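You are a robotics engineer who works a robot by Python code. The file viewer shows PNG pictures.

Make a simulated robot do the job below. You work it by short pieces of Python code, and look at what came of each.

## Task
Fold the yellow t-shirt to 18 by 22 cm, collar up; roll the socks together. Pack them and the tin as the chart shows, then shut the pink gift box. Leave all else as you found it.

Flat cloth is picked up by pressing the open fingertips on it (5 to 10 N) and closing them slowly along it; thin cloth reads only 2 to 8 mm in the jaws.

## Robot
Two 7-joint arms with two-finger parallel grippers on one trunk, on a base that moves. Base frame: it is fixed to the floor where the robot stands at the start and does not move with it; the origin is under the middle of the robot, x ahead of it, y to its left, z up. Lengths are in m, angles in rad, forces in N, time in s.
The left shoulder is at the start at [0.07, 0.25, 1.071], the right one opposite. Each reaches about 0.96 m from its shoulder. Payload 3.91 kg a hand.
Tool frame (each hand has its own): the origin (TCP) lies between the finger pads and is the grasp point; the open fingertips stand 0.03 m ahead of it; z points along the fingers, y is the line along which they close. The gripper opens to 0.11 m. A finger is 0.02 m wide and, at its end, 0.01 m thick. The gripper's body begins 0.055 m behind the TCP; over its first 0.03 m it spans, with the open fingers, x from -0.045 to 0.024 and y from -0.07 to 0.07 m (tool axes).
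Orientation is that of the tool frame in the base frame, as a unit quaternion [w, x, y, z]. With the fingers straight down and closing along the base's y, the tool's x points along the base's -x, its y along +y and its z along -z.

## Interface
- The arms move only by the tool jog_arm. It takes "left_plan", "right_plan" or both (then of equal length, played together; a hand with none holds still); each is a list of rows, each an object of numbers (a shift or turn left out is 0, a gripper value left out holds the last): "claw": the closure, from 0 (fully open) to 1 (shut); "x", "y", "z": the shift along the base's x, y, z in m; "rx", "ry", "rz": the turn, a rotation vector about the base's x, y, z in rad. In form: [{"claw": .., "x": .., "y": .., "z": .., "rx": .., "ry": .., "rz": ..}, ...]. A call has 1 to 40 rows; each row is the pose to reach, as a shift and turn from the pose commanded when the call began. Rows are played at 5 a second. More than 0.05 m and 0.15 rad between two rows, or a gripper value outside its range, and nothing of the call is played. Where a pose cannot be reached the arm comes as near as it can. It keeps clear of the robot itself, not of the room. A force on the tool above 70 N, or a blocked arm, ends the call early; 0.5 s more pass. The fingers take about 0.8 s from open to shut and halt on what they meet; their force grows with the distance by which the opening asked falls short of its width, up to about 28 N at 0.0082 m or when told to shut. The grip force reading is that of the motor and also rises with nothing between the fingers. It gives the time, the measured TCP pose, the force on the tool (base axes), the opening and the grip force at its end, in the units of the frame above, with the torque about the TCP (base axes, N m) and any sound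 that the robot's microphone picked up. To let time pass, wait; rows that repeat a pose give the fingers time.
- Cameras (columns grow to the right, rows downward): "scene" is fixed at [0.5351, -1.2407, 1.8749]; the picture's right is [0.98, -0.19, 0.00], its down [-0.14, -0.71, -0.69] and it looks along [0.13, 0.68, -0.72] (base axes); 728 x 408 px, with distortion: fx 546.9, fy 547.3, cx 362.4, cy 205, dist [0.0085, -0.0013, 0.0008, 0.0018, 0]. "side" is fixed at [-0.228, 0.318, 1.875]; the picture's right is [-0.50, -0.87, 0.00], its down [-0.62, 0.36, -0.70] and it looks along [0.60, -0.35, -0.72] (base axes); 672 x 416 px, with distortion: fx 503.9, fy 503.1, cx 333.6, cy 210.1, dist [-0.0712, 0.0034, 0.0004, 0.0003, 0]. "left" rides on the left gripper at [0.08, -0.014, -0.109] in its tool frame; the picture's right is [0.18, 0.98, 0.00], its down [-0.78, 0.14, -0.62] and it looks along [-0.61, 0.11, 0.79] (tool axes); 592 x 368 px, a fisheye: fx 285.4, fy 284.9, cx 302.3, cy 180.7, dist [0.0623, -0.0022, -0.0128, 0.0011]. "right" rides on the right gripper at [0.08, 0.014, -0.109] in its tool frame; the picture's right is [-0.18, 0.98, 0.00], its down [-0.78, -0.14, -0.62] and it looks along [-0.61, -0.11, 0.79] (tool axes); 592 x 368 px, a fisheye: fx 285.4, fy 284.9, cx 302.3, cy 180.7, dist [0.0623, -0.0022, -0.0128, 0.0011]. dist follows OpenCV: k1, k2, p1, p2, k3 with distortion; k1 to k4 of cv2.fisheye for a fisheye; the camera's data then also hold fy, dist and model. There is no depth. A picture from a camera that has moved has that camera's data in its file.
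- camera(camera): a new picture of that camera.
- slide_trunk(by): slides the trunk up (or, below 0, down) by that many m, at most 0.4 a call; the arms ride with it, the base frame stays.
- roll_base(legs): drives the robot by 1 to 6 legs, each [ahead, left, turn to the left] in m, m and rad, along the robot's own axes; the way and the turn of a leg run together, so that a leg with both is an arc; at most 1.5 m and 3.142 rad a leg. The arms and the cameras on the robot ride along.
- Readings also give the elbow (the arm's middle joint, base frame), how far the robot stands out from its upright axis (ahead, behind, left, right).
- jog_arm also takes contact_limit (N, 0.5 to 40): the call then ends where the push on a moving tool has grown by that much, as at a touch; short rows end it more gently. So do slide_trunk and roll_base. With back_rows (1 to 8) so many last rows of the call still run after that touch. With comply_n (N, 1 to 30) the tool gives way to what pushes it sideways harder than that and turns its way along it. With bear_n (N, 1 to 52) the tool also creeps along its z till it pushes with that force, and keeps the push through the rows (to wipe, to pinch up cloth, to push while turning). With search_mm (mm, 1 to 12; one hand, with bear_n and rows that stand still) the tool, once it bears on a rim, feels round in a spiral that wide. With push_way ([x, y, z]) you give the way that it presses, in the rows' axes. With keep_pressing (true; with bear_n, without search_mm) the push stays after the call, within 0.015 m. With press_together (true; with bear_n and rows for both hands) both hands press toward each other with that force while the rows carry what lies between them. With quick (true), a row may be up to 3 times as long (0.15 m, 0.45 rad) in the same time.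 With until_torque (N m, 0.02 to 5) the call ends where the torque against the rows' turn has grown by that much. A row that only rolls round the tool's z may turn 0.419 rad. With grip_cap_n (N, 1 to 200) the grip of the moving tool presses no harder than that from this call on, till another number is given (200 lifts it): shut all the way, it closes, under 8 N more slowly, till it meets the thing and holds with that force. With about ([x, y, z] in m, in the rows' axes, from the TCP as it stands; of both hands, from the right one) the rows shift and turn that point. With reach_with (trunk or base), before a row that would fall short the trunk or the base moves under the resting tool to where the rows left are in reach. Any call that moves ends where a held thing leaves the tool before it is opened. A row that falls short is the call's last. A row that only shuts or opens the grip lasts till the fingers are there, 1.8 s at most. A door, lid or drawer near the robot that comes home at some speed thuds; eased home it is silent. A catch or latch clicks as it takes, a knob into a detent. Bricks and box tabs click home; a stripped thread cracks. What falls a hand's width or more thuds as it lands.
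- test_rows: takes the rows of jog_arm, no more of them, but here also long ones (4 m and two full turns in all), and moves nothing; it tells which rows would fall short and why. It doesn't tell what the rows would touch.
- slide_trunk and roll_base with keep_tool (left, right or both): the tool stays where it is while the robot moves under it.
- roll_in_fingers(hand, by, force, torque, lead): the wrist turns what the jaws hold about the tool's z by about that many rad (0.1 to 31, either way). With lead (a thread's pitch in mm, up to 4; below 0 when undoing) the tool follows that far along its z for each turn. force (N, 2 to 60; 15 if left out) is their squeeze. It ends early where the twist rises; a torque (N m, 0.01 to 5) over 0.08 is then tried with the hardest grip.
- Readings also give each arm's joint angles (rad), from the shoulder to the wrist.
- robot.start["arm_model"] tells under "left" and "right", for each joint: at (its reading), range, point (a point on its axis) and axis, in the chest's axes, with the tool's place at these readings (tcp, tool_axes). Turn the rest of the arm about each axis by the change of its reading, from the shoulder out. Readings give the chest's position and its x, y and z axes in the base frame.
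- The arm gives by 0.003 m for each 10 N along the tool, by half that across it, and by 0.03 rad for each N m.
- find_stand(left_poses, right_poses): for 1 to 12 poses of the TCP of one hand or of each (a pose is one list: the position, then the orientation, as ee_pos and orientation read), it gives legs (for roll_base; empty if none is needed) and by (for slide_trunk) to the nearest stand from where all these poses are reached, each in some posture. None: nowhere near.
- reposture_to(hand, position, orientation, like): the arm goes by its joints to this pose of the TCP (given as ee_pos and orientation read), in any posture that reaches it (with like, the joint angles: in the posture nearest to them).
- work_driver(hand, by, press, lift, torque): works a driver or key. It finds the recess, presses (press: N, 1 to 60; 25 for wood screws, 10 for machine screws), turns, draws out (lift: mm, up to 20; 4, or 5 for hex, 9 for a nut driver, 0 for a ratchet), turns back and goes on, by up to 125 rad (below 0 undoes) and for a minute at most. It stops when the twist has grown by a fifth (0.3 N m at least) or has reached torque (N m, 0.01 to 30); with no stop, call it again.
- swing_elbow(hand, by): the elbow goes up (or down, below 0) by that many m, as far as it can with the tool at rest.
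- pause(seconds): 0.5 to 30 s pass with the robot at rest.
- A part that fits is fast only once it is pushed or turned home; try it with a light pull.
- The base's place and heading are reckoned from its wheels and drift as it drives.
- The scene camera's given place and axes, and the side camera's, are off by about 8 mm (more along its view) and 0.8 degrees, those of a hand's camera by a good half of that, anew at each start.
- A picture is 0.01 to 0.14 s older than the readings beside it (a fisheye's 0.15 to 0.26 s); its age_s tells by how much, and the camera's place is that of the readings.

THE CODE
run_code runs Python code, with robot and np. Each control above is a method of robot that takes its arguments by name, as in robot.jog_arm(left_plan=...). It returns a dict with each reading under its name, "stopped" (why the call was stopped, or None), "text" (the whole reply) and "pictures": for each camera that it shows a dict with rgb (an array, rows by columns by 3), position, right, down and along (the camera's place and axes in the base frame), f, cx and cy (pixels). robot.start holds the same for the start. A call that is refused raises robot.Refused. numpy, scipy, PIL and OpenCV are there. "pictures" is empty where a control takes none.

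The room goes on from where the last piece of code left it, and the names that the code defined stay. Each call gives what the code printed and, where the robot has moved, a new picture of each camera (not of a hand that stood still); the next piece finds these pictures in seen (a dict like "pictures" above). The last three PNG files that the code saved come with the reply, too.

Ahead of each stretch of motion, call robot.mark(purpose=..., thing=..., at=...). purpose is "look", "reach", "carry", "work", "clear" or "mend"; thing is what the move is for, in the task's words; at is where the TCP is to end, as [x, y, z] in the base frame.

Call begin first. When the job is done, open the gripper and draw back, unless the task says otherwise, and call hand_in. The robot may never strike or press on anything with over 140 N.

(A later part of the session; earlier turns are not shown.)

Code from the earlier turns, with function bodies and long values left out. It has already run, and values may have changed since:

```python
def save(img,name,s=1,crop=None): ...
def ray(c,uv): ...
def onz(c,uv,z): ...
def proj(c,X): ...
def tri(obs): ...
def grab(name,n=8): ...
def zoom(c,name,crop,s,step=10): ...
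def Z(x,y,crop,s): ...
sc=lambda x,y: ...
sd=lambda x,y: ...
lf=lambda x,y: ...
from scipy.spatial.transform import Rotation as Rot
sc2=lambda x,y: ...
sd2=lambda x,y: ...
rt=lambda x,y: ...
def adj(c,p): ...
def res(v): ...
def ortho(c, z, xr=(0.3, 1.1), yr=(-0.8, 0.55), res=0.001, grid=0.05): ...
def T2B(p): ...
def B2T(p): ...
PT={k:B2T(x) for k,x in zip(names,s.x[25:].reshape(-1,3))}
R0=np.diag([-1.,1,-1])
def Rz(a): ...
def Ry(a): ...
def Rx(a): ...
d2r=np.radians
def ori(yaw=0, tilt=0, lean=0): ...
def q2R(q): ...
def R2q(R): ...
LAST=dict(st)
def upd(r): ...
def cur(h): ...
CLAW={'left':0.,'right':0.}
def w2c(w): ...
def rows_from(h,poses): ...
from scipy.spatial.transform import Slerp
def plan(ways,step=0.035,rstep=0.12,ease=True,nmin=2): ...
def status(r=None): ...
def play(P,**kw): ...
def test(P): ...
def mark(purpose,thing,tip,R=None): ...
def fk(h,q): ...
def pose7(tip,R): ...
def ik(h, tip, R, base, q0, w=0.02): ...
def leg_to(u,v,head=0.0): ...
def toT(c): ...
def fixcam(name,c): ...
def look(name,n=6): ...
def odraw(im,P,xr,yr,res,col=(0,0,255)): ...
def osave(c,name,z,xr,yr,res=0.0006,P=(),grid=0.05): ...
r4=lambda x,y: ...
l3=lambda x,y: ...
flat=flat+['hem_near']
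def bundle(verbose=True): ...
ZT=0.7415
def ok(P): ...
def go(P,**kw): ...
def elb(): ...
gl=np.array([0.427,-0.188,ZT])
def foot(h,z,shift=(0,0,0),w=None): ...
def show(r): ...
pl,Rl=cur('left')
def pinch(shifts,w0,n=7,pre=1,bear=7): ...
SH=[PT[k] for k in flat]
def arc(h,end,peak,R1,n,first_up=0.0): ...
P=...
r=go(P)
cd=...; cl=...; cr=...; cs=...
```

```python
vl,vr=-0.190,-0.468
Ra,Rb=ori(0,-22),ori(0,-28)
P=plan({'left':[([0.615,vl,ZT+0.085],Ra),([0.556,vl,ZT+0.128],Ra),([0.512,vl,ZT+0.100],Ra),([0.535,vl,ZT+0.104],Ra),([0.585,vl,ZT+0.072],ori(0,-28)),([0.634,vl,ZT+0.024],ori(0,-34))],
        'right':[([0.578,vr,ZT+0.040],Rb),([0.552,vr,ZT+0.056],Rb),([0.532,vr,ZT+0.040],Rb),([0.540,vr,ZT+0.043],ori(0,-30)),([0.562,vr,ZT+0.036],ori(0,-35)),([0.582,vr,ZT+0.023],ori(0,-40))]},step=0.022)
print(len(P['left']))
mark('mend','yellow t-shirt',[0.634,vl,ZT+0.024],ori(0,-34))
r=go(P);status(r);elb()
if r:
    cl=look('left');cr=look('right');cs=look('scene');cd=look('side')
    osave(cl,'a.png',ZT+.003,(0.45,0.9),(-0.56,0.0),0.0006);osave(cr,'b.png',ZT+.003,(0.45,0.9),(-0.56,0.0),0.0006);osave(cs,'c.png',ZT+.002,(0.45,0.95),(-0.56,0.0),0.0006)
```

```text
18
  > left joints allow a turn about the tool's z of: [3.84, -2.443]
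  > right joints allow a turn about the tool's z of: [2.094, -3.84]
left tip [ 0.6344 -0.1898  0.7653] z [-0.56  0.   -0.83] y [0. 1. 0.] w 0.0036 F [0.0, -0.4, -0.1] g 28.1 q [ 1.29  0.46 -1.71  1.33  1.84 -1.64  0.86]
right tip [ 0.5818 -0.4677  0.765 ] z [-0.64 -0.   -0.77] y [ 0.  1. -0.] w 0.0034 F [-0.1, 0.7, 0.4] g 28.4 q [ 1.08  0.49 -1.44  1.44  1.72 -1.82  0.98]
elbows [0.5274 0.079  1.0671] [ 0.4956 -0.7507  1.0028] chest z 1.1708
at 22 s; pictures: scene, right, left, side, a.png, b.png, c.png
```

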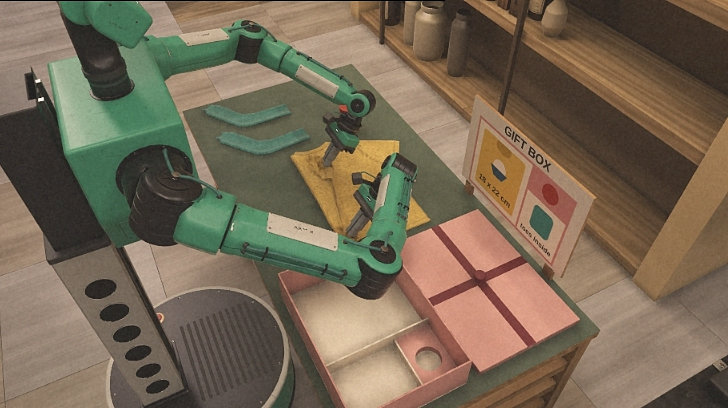

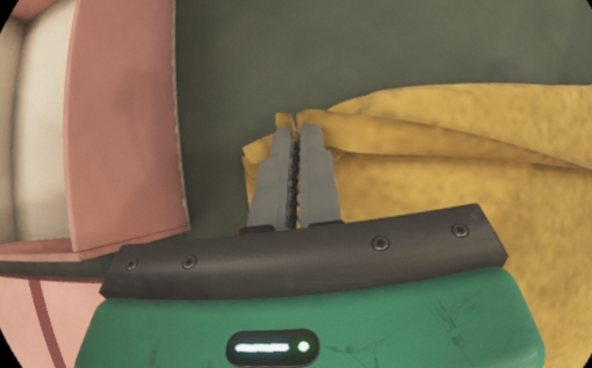

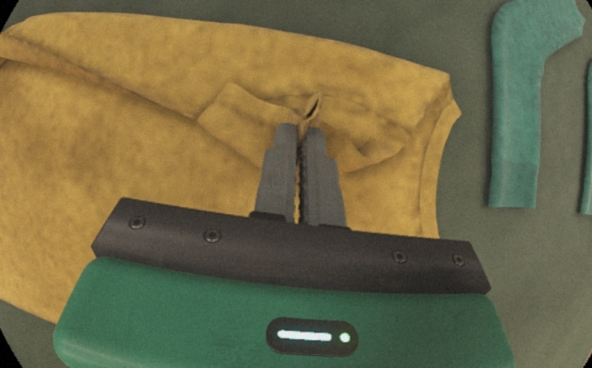

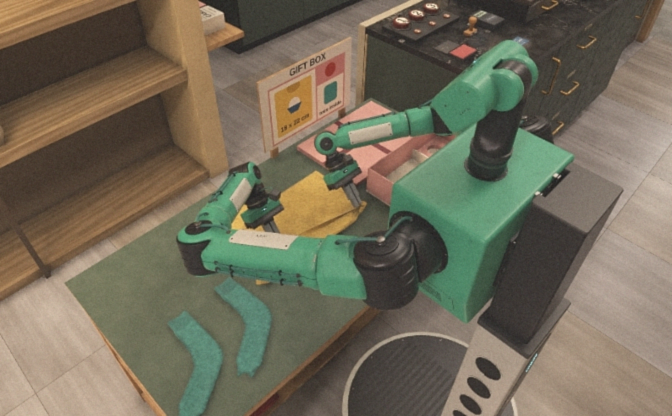

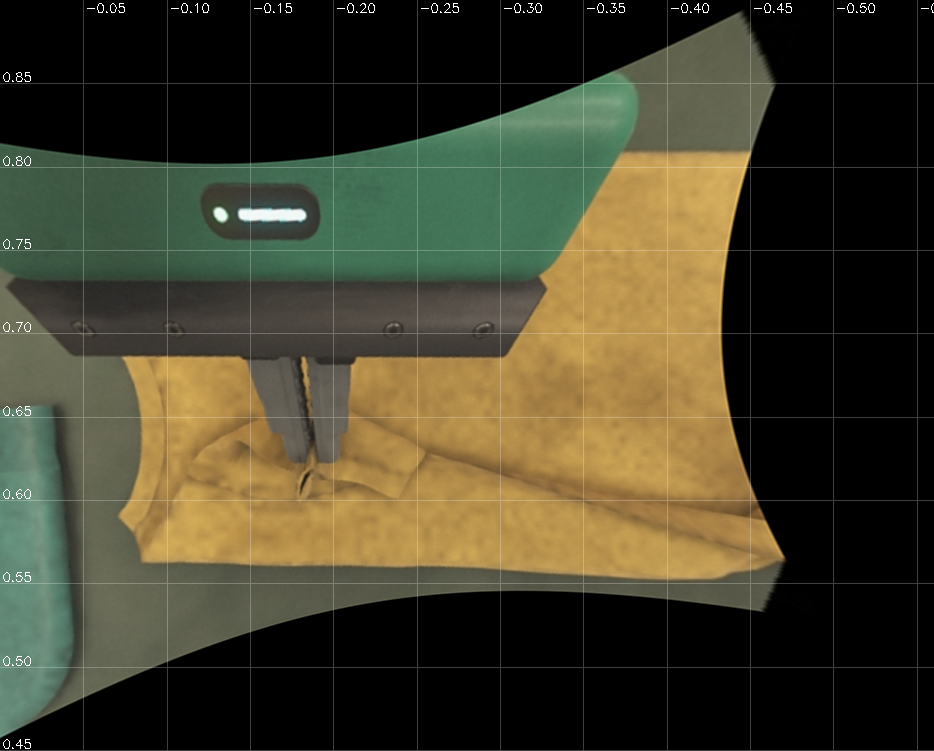

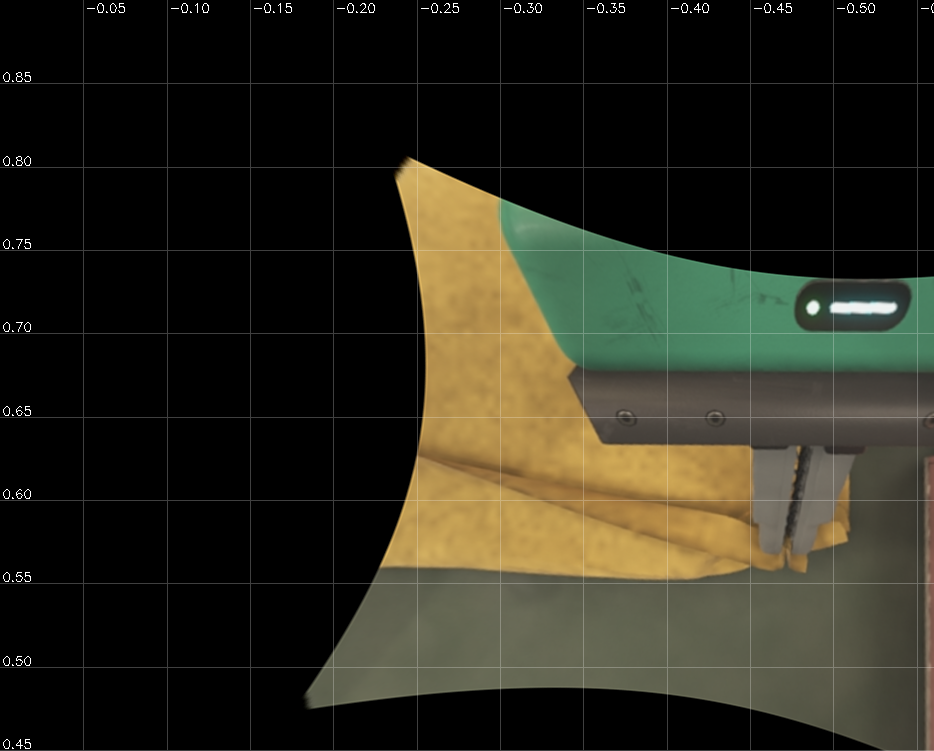

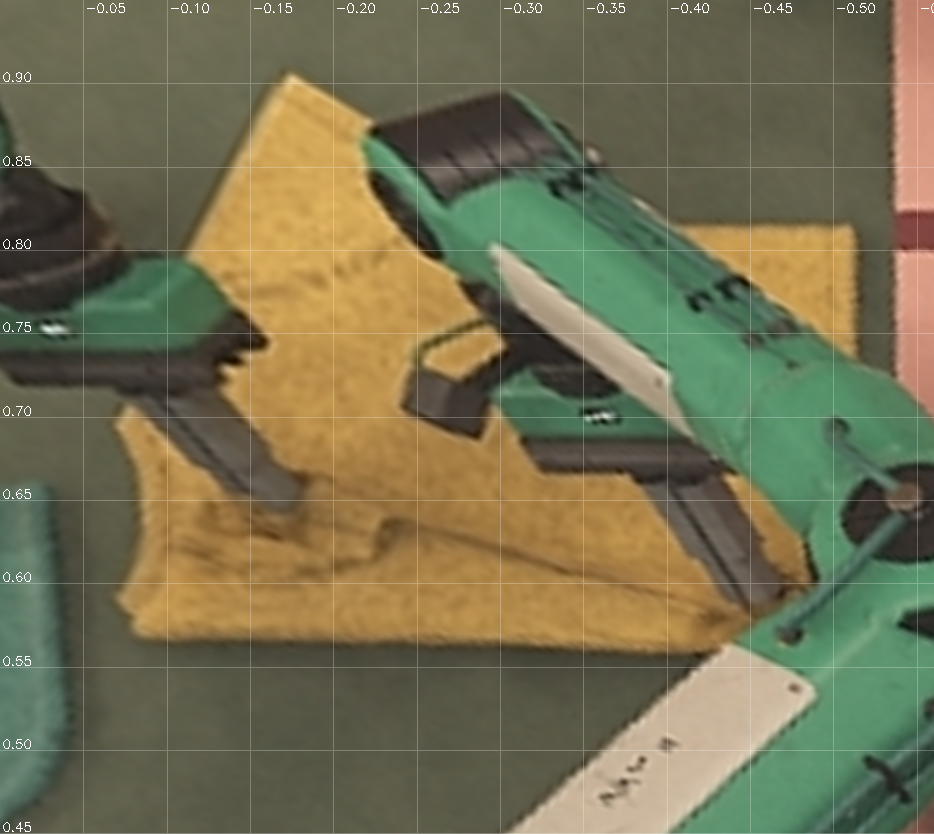

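```python
def o2(yaw=0,tu=0,tv=0):
    # yaw first; tv>0: fingers point to +v; then tu>0: fingers point to +u
    return Ry(-d2r(tu))@Rx(d2r(tv))@Rz(d2r(yaw))@R0
pl,Rl=cur('left');pr,Rr=cur('right');cO=w2c(0.035)
P={'left':[(pl+[0.002,0,-0.002],Rl,1.0),(pl+[0.004,0,-0.002],Rl,cO),(pl+[0.006,0,-0.001],Rl,cO),(pl+[0.008,0,0],Rl,cO)],
   'right':[(pr+[0.006,-0.003,-0.002],Rr,1.0),(pr+[0.010,-0.007,-0.002],Rr,cO),(pr+[0.012,-0.008,-0.001],Rr,cO),(pr+[0.014,-0.008,0],Rr,cO)]}
mark('clear','yellow t-shirt',pl+[0.008,0,0],Rl)
r=play(P);show(r);status(r)
gl=np.array([0.874,-0.177,ZT]);gr=np.array([0.797,-0.494,ZT]);Rl=o2(-90,0,0);Rr=o2(90,0,-10)
P=plan({'left':[([0.69,-0.188,ZT+0.06],o2(-10,-25),cO),([0.80,-0.18,ZT+0.07],o2(-65,-5),w2c(0.028)),(gl+[0,0,0.022],Rl,w2c(0.028))],
        'right':[([0.63,-0.47,ZT+0.06],o2(8,-30,-3),cO),([0.74,-0.475,ZT+0.07],o2(65,-5,-8),w2c(0.024)),(gr+[0,0.004,0.022],Rr,w2c(0.024))]},step=0.035,rstep=0.13)
mark('reach','yellow t-shirt',gl+[0,0,0.022],Rl)
r=go(P);status(r);elb()
cl=look('left');cr=look('right');cs=look('scene')
osave(cl,'a.png',ZT+.002,(0.78,0.94),(-0.30,-0.10),0.0002,P=foot('left',ZT),grid=0.02)
osave(cr,'b.png',ZT+.002,(0.70,0.86),(-0.56,-0.38),0.0002,P=foot('right',ZT),grid=0.02)
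osave(cs,'c.png',ZT+.002,(0.45,0.95),(-0.56,0.0),0.0006)
```

```text
left tip [ 0.642  -0.19    0.7658] z [-0.56  0.   -0.83] y [0. 1. 0.] w 0.0346 F [-0.1, 0.1, 0.2] g 0.0 q [ 1.3   0.45 -1.71  1.3   1.84 -1.65  0.84]
right tip [ 0.5966 -0.4765  0.7643] z [-0.64 -0.   -0.76] y [ 0.  1. -0.] w 0.0356 F [0.0, 0.0, 0.1] g 0.0 q [ 1.14  0.49 -1.51  1.39  1.77 -1.79  0.93]
  > left joints allow a turn about the tool's z of: [1.92, -4.014]
  > right joints allow a turn about the tool's z of: [3.84, -2.269]
left tip [ 0.8738 -0.1766  0.7631] z [-0. -0. -1.] y [ 1. -0. -0.] w 0.0286 F [0.0, 0.3, 0.2] g 0.1 q [ 1.35  0.25 -1.67  0.79  1.52 -1.31 -1.01]
right tip [ 0.7969 -0.49    0.7636] z [-0.01 -0.17 -0.99] y [-1.   -0.    0.01] w 0.0234 F [0.2, -0.1, 0.1] g 0.2 q [ 1.3   0.37 -1.62  1.19  1.27 -1.48 -0.71]
elbows [ 0.5584 -0.0001  1.083 ] [ 0.5413 -0.7054  1.0688] chest z 1.1705
at 26 s; pictures: scene, right, left, side, a.png, b.png, c.png
```

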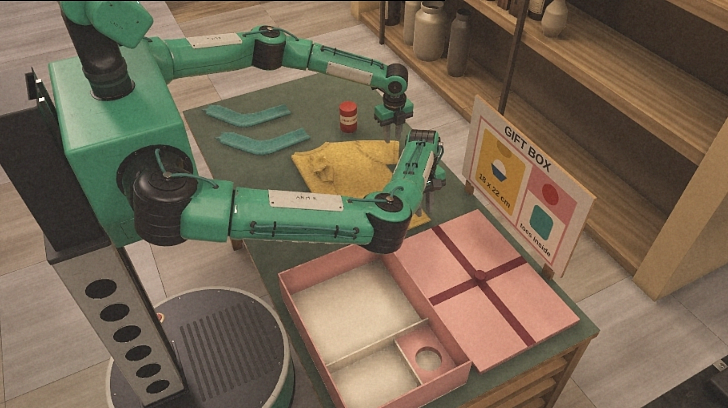

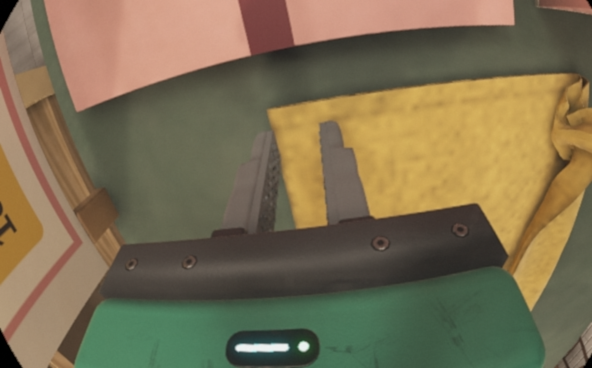

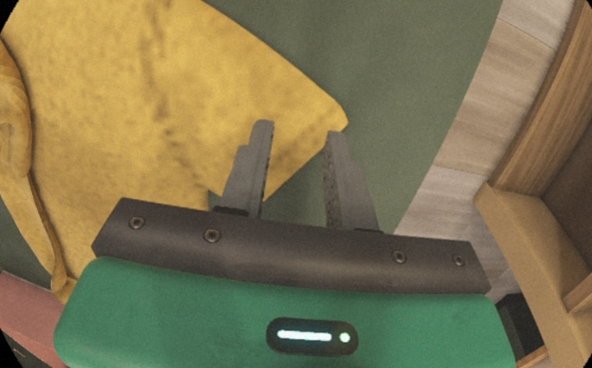

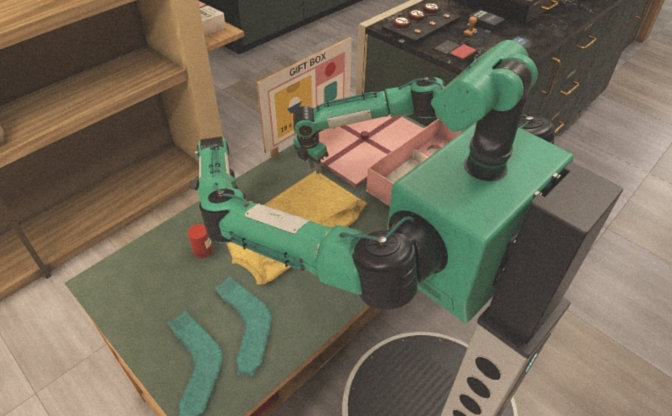

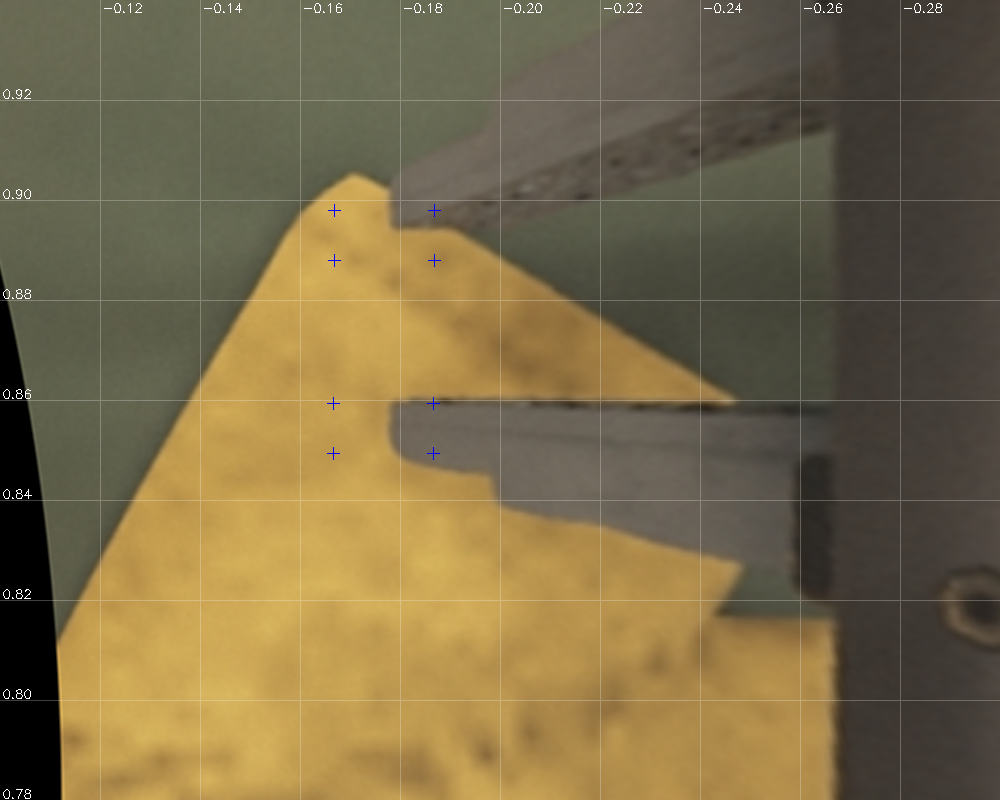

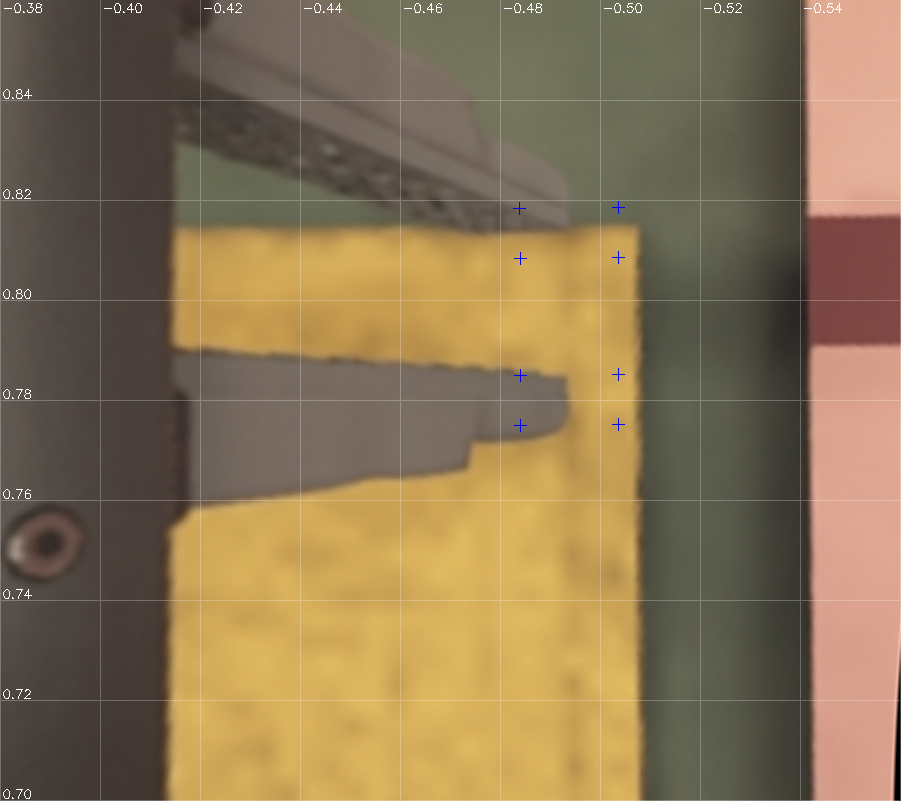

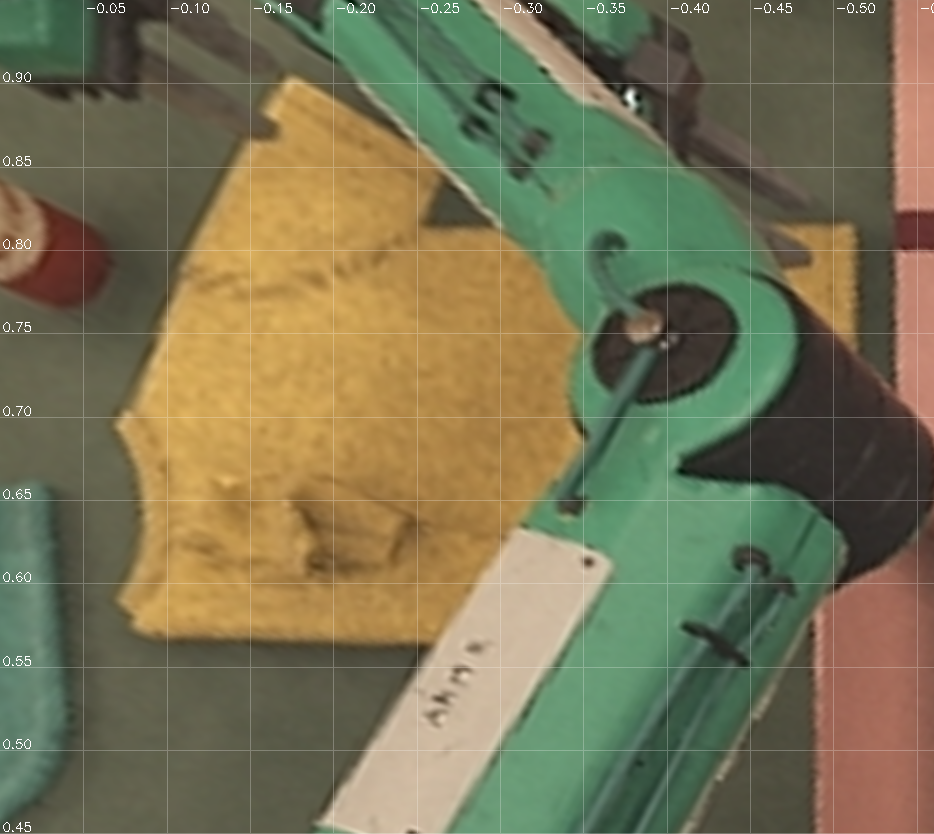

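```python
def press(shifts,zc=ZT+0.007,n=5,bear=7):
    P={}
    for h,sft in shifts.items():
        p,R=cur(h);z=zc[h] if isinstance(zc,dict) else zc;d=R[:,2]*((z-p[2])/R[2,2])+np.array(sft)
        P[h]=[(p+d*0.7,R,None)]+[(p+d,R,None)]*(n-1)
    r=play(P,bear_n=bear);show(r);status(r);return r
mark('reach','yellow t-shirt',gl,Rl)
r=press({'left':[0,0.002,0],'right':[-0.002,0,0]},zc=ZT+0.010)
if min(LAST['left_contact_force'][2],LAST['right_contact_force'][2])>3:
    mark('work','yellow t-shirt',gl+[-0.012,0,0],Rl)
    r=pinch({'left':[-0.012,0,0],'right':[-0.010,0,0]},0.026,n=5,pre=1)
cl=look('left');cr=look('right')
save(cl['rgb'],'a.png',3,(100,20,500,260));save(cr['rgb'],'b.png',3,(100,20,500,260))
```

```text
left tip [ 0.8741 -0.1747  0.7389] z [-0.   -0.01 -1.  ] y [ 1.  0. -0.] w 0.0286 F [-0.3, -0.3, 3.8] g 0.1 q [ 1.31  0.22 -1.66  0.73  1.51 -1.28 -1.04]
right tip [ 0.7943 -0.4937  0.7411] z [-0.   -0.17 -0.99] y [-1.  0.  0.] w 0.0231 F [0.6, 0.0, 5.5] g 0.1 q [ 1.27  0.37 -1.62  1.17  1.25 -1.44 -0.72]
left tip [ 0.8629 -0.1756  0.7388] z [ 0.   -0.01 -1.  ] y [1. 0. 0.] w 0.0 F [1.7, -0.2, 6.8] g 20.7 q [ 1.31  0.26 -1.66  0.82  1.49 -1.27 -0.99]
right tip [ 0.7852 -0.4939  0.7412] z [ 0.   -0.17 -0.99] y [-1. -0.  0.] w 0.0 F [1.8, 0.6, 6.3] g 21.8 q [ 1.26  0.39 -1.62  1.21  1.24 -1.45 -0.69]
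at 29 s; pictures: scene, right, left, side, a.png, b.png
```

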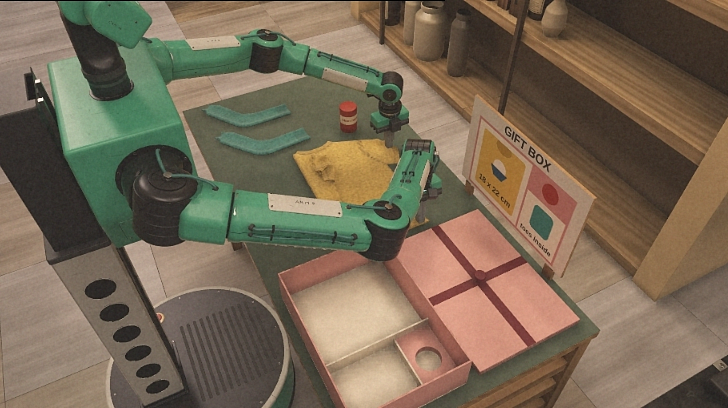

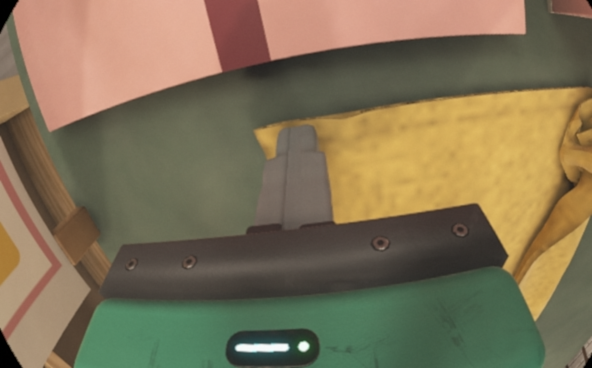

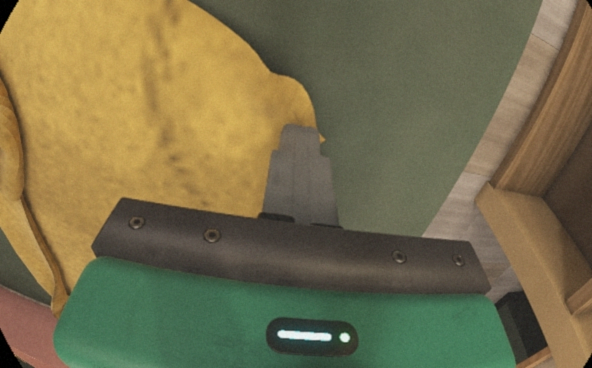

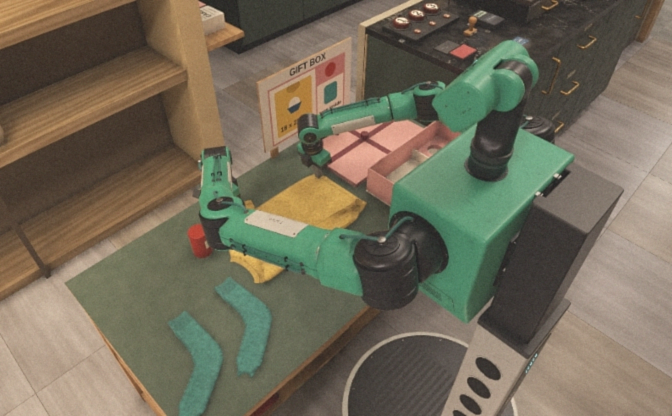

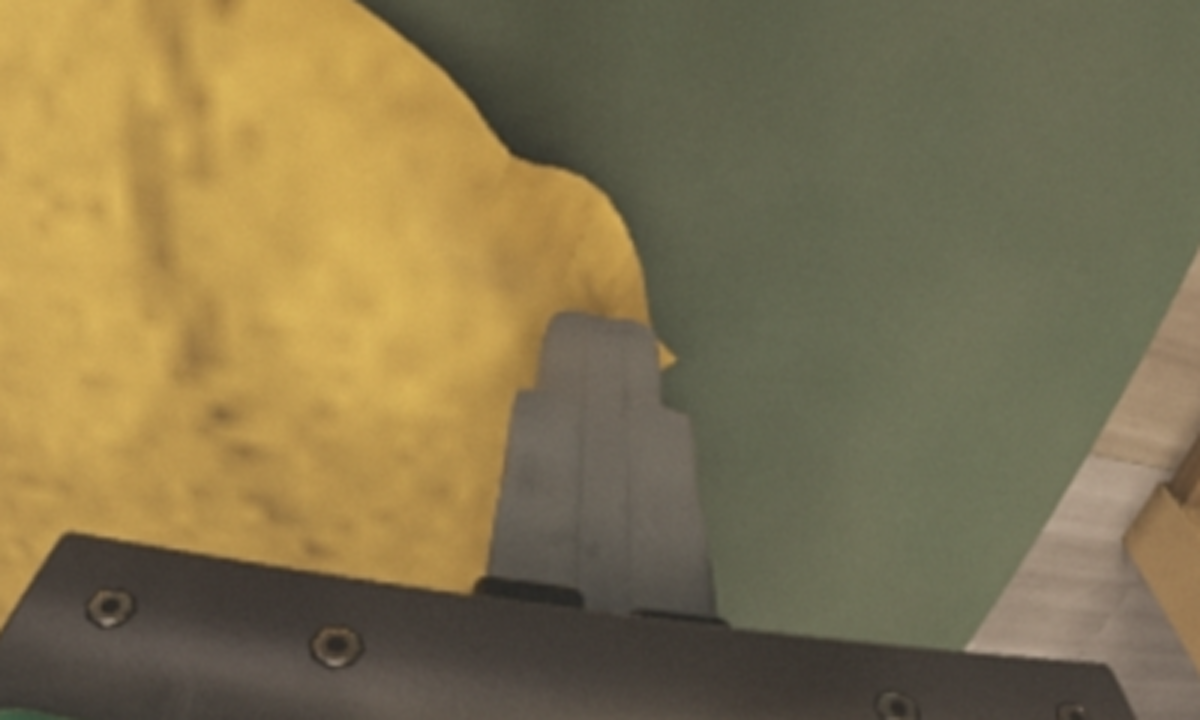

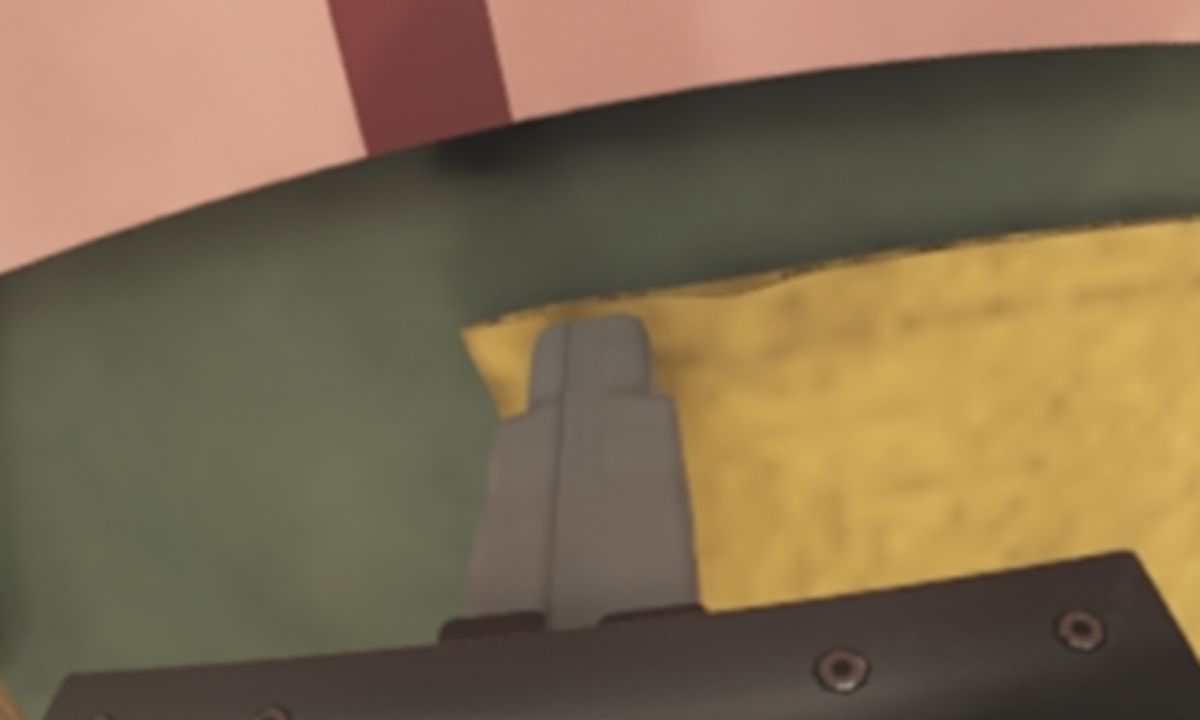

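```python
pl,Rl=cur('left');pr,Rr=cur('right');c0=w2c(0.044)
mark('mend','yellow t-shirt',pl+[0,0,0.025],Rl)
P={'left':[(pl+[0,0,0.012],Rl,1.0),(pl+[-0.004,0,0.022],Rl,c0),(pl+[-0.006,0,0.025],Rl,c0)],
   'right':[(pr+[0,0.002,0.012],Rr,1.0),(pr+[-0.004,0.004,0.022],Rr,c0),(pr+[-0.006,0.004,0.025],Rr,c0)]}
r=play(P);show(r);status(r)
cl=look('left');cr=look('right');cs=look('scene')
osave(cl,'a.png',ZT+.002,(0.60,0.94),(-0.40,-0.05),0.0004,P=foot('left',ZT),grid=0.02)
osave(cr,'b.png',ZT+.002,(0.52,0.86),(-0.56,-0.20),0.0004,P=foot('right',ZT),grid=0.02)
osave(cs,'c.png',ZT+.002,(0.45,0.95),(-0.56,0.0),0.0006)
```

```text
left tip [ 0.8553 -0.1751  0.761 ] z [-0. -0. -1.] y [ 1.  0. -0.] w 0.0437 F [0.0, 0.1, 0.3] g 0.0 q [ 1.34  0.3  -1.66  0.91  1.49 -1.31 -0.94]
right tip [ 0.7787 -0.4901  0.7633] z [-0.01 -0.17 -0.99] y [-1.    0.    0.01] w 0.0434 F [0.1, -0.1, -0.2] g 0.0 q [ 1.29  0.4  -1.61  1.27  1.25 -1.49 -0.66]
at 31 s; pictures: scene, right, left, side, a.png, b.png, c.png
```

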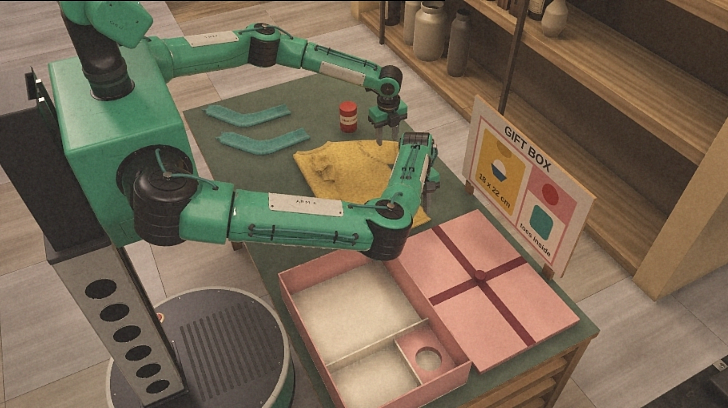

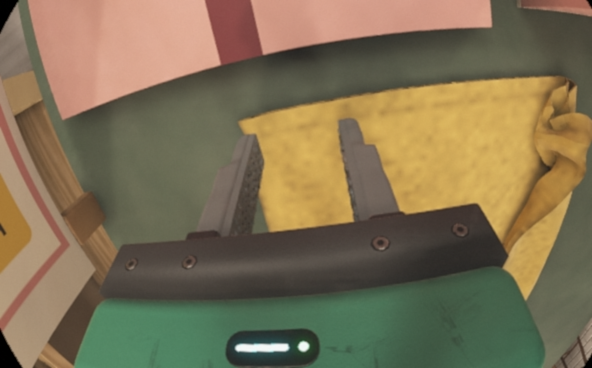

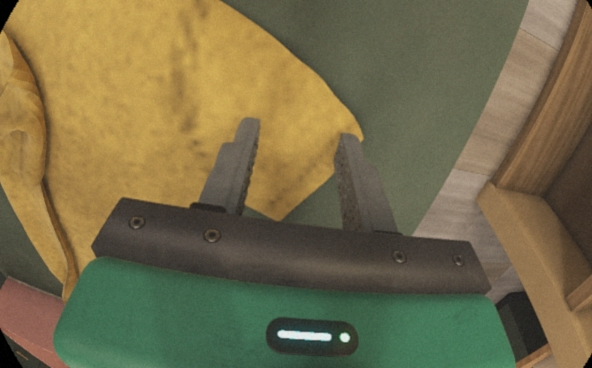

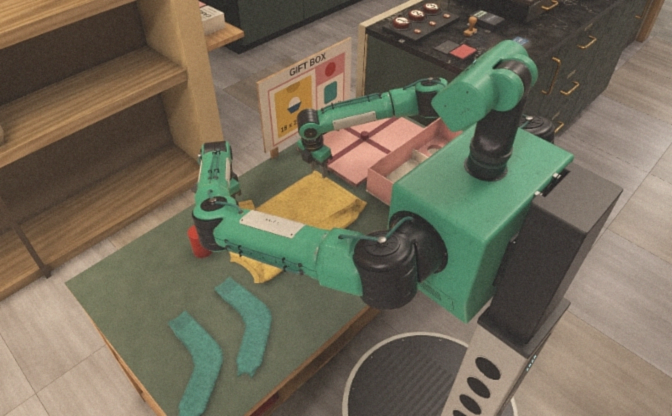

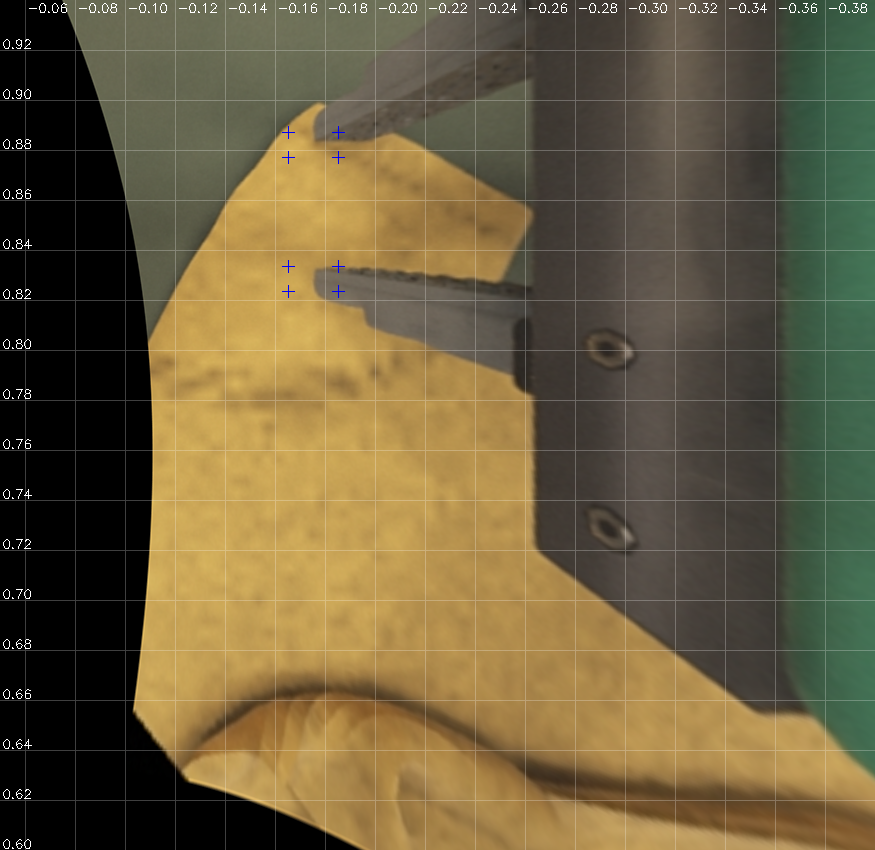

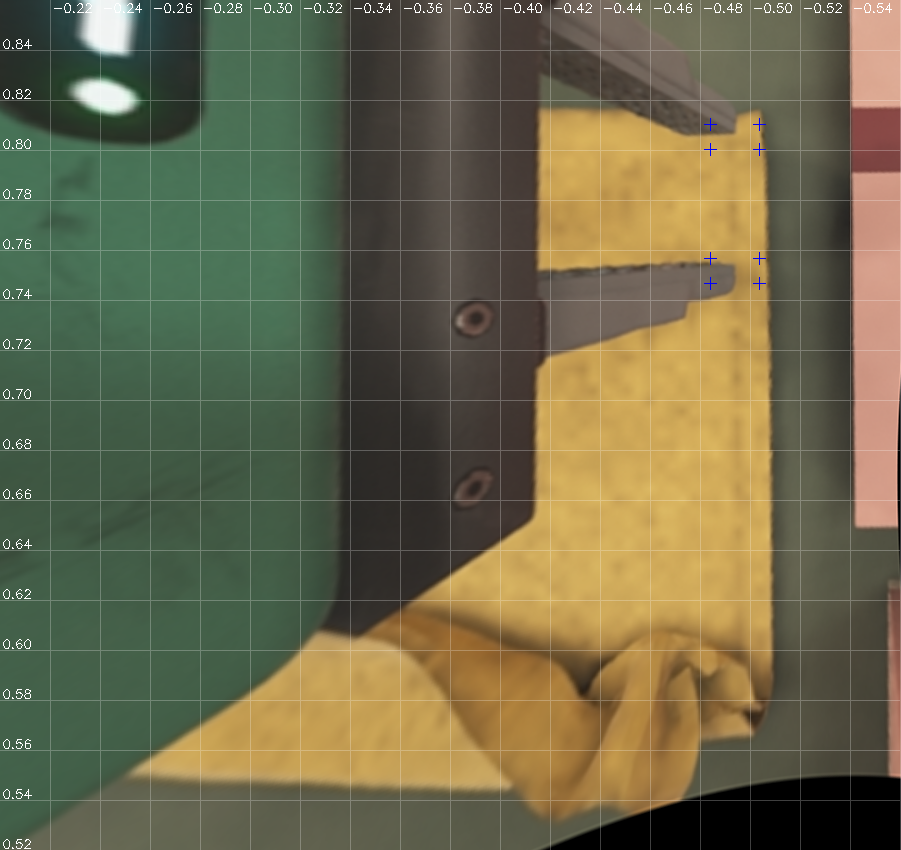

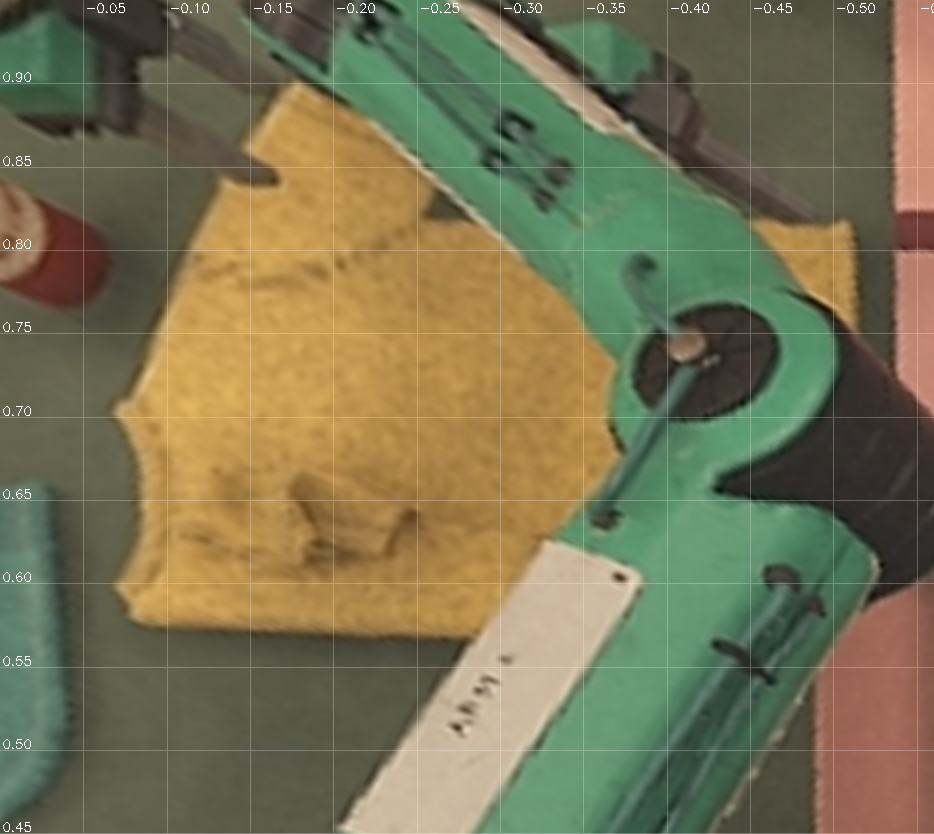

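```python
mark('mend','yellow t-shirt',[0.858,-0.177,ZT],Rl)
r=press({'left':[0.002,-0.003,0],'right':[0.002,0.002,0]},zc={'left':ZT+0.004,'right':ZT+0.007},n=5,bear=8)
if min(LAST['left_contact_force'][2],LAST['right_contact_force'][2])>3:
    mark('work','yellow t-shirt',[0.848,-0.177,ZT],Rl)
    r=pinch({'left':[-0.011,0,0],'right':[-0.011,0,0]},0.044,n=8,pre=1,bear=8)
cl=look('left');cr=look('right');cs=look('scene')
save(cl['rgb'],'a.png',3,(100,20,500,260));save(cr['rgb'],'b.png',3,(100,20,500,260));osave(cs,'c.png',ZT+.002,(0.45,0.95),(-0.56,0.0),0.0006)
```

```text
left tip [ 0.8583 -0.1782  0.7387] z [ 0. -0. -1.] y [1. 0. 0.] w 0.0437 F [0.7, 0.1, 7.8] g 0.1 q [ 1.3   0.27 -1.65  0.84  1.48 -1.28 -0.98]
right tip [ 0.7806 -0.4916  0.7409] z [-0.   -0.17 -0.99] y [-1. -0.  0.] w 0.0434 F [0.7, 1.5, 9.1] g 0.1 q [ 1.26  0.39 -1.61  1.23  1.24 -1.46 -0.68]
left tip [ 0.8477 -0.1785  0.7387] z [ 0.   -0.01 -1.  ] y [1. 0. 0.] w 0.0031 F [1.8, 0.7, 7.7] g 27.7 q [ 1.3   0.3  -1.65  0.92  1.46 -1.28 -0.93]
right tip [ 0.7708 -0.4922  0.7411] z [-0.   -0.17 -0.99] y [-1.  0.  0.] w 0.0034 F [1.2, 1.1, 7.6] g 27.6 q [ 1.25  0.41 -1.61  1.27  1.23 -1.46 -0.65]
at 34 s; pictures: scene, right, left, side, a.png, b.png, c.png
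```

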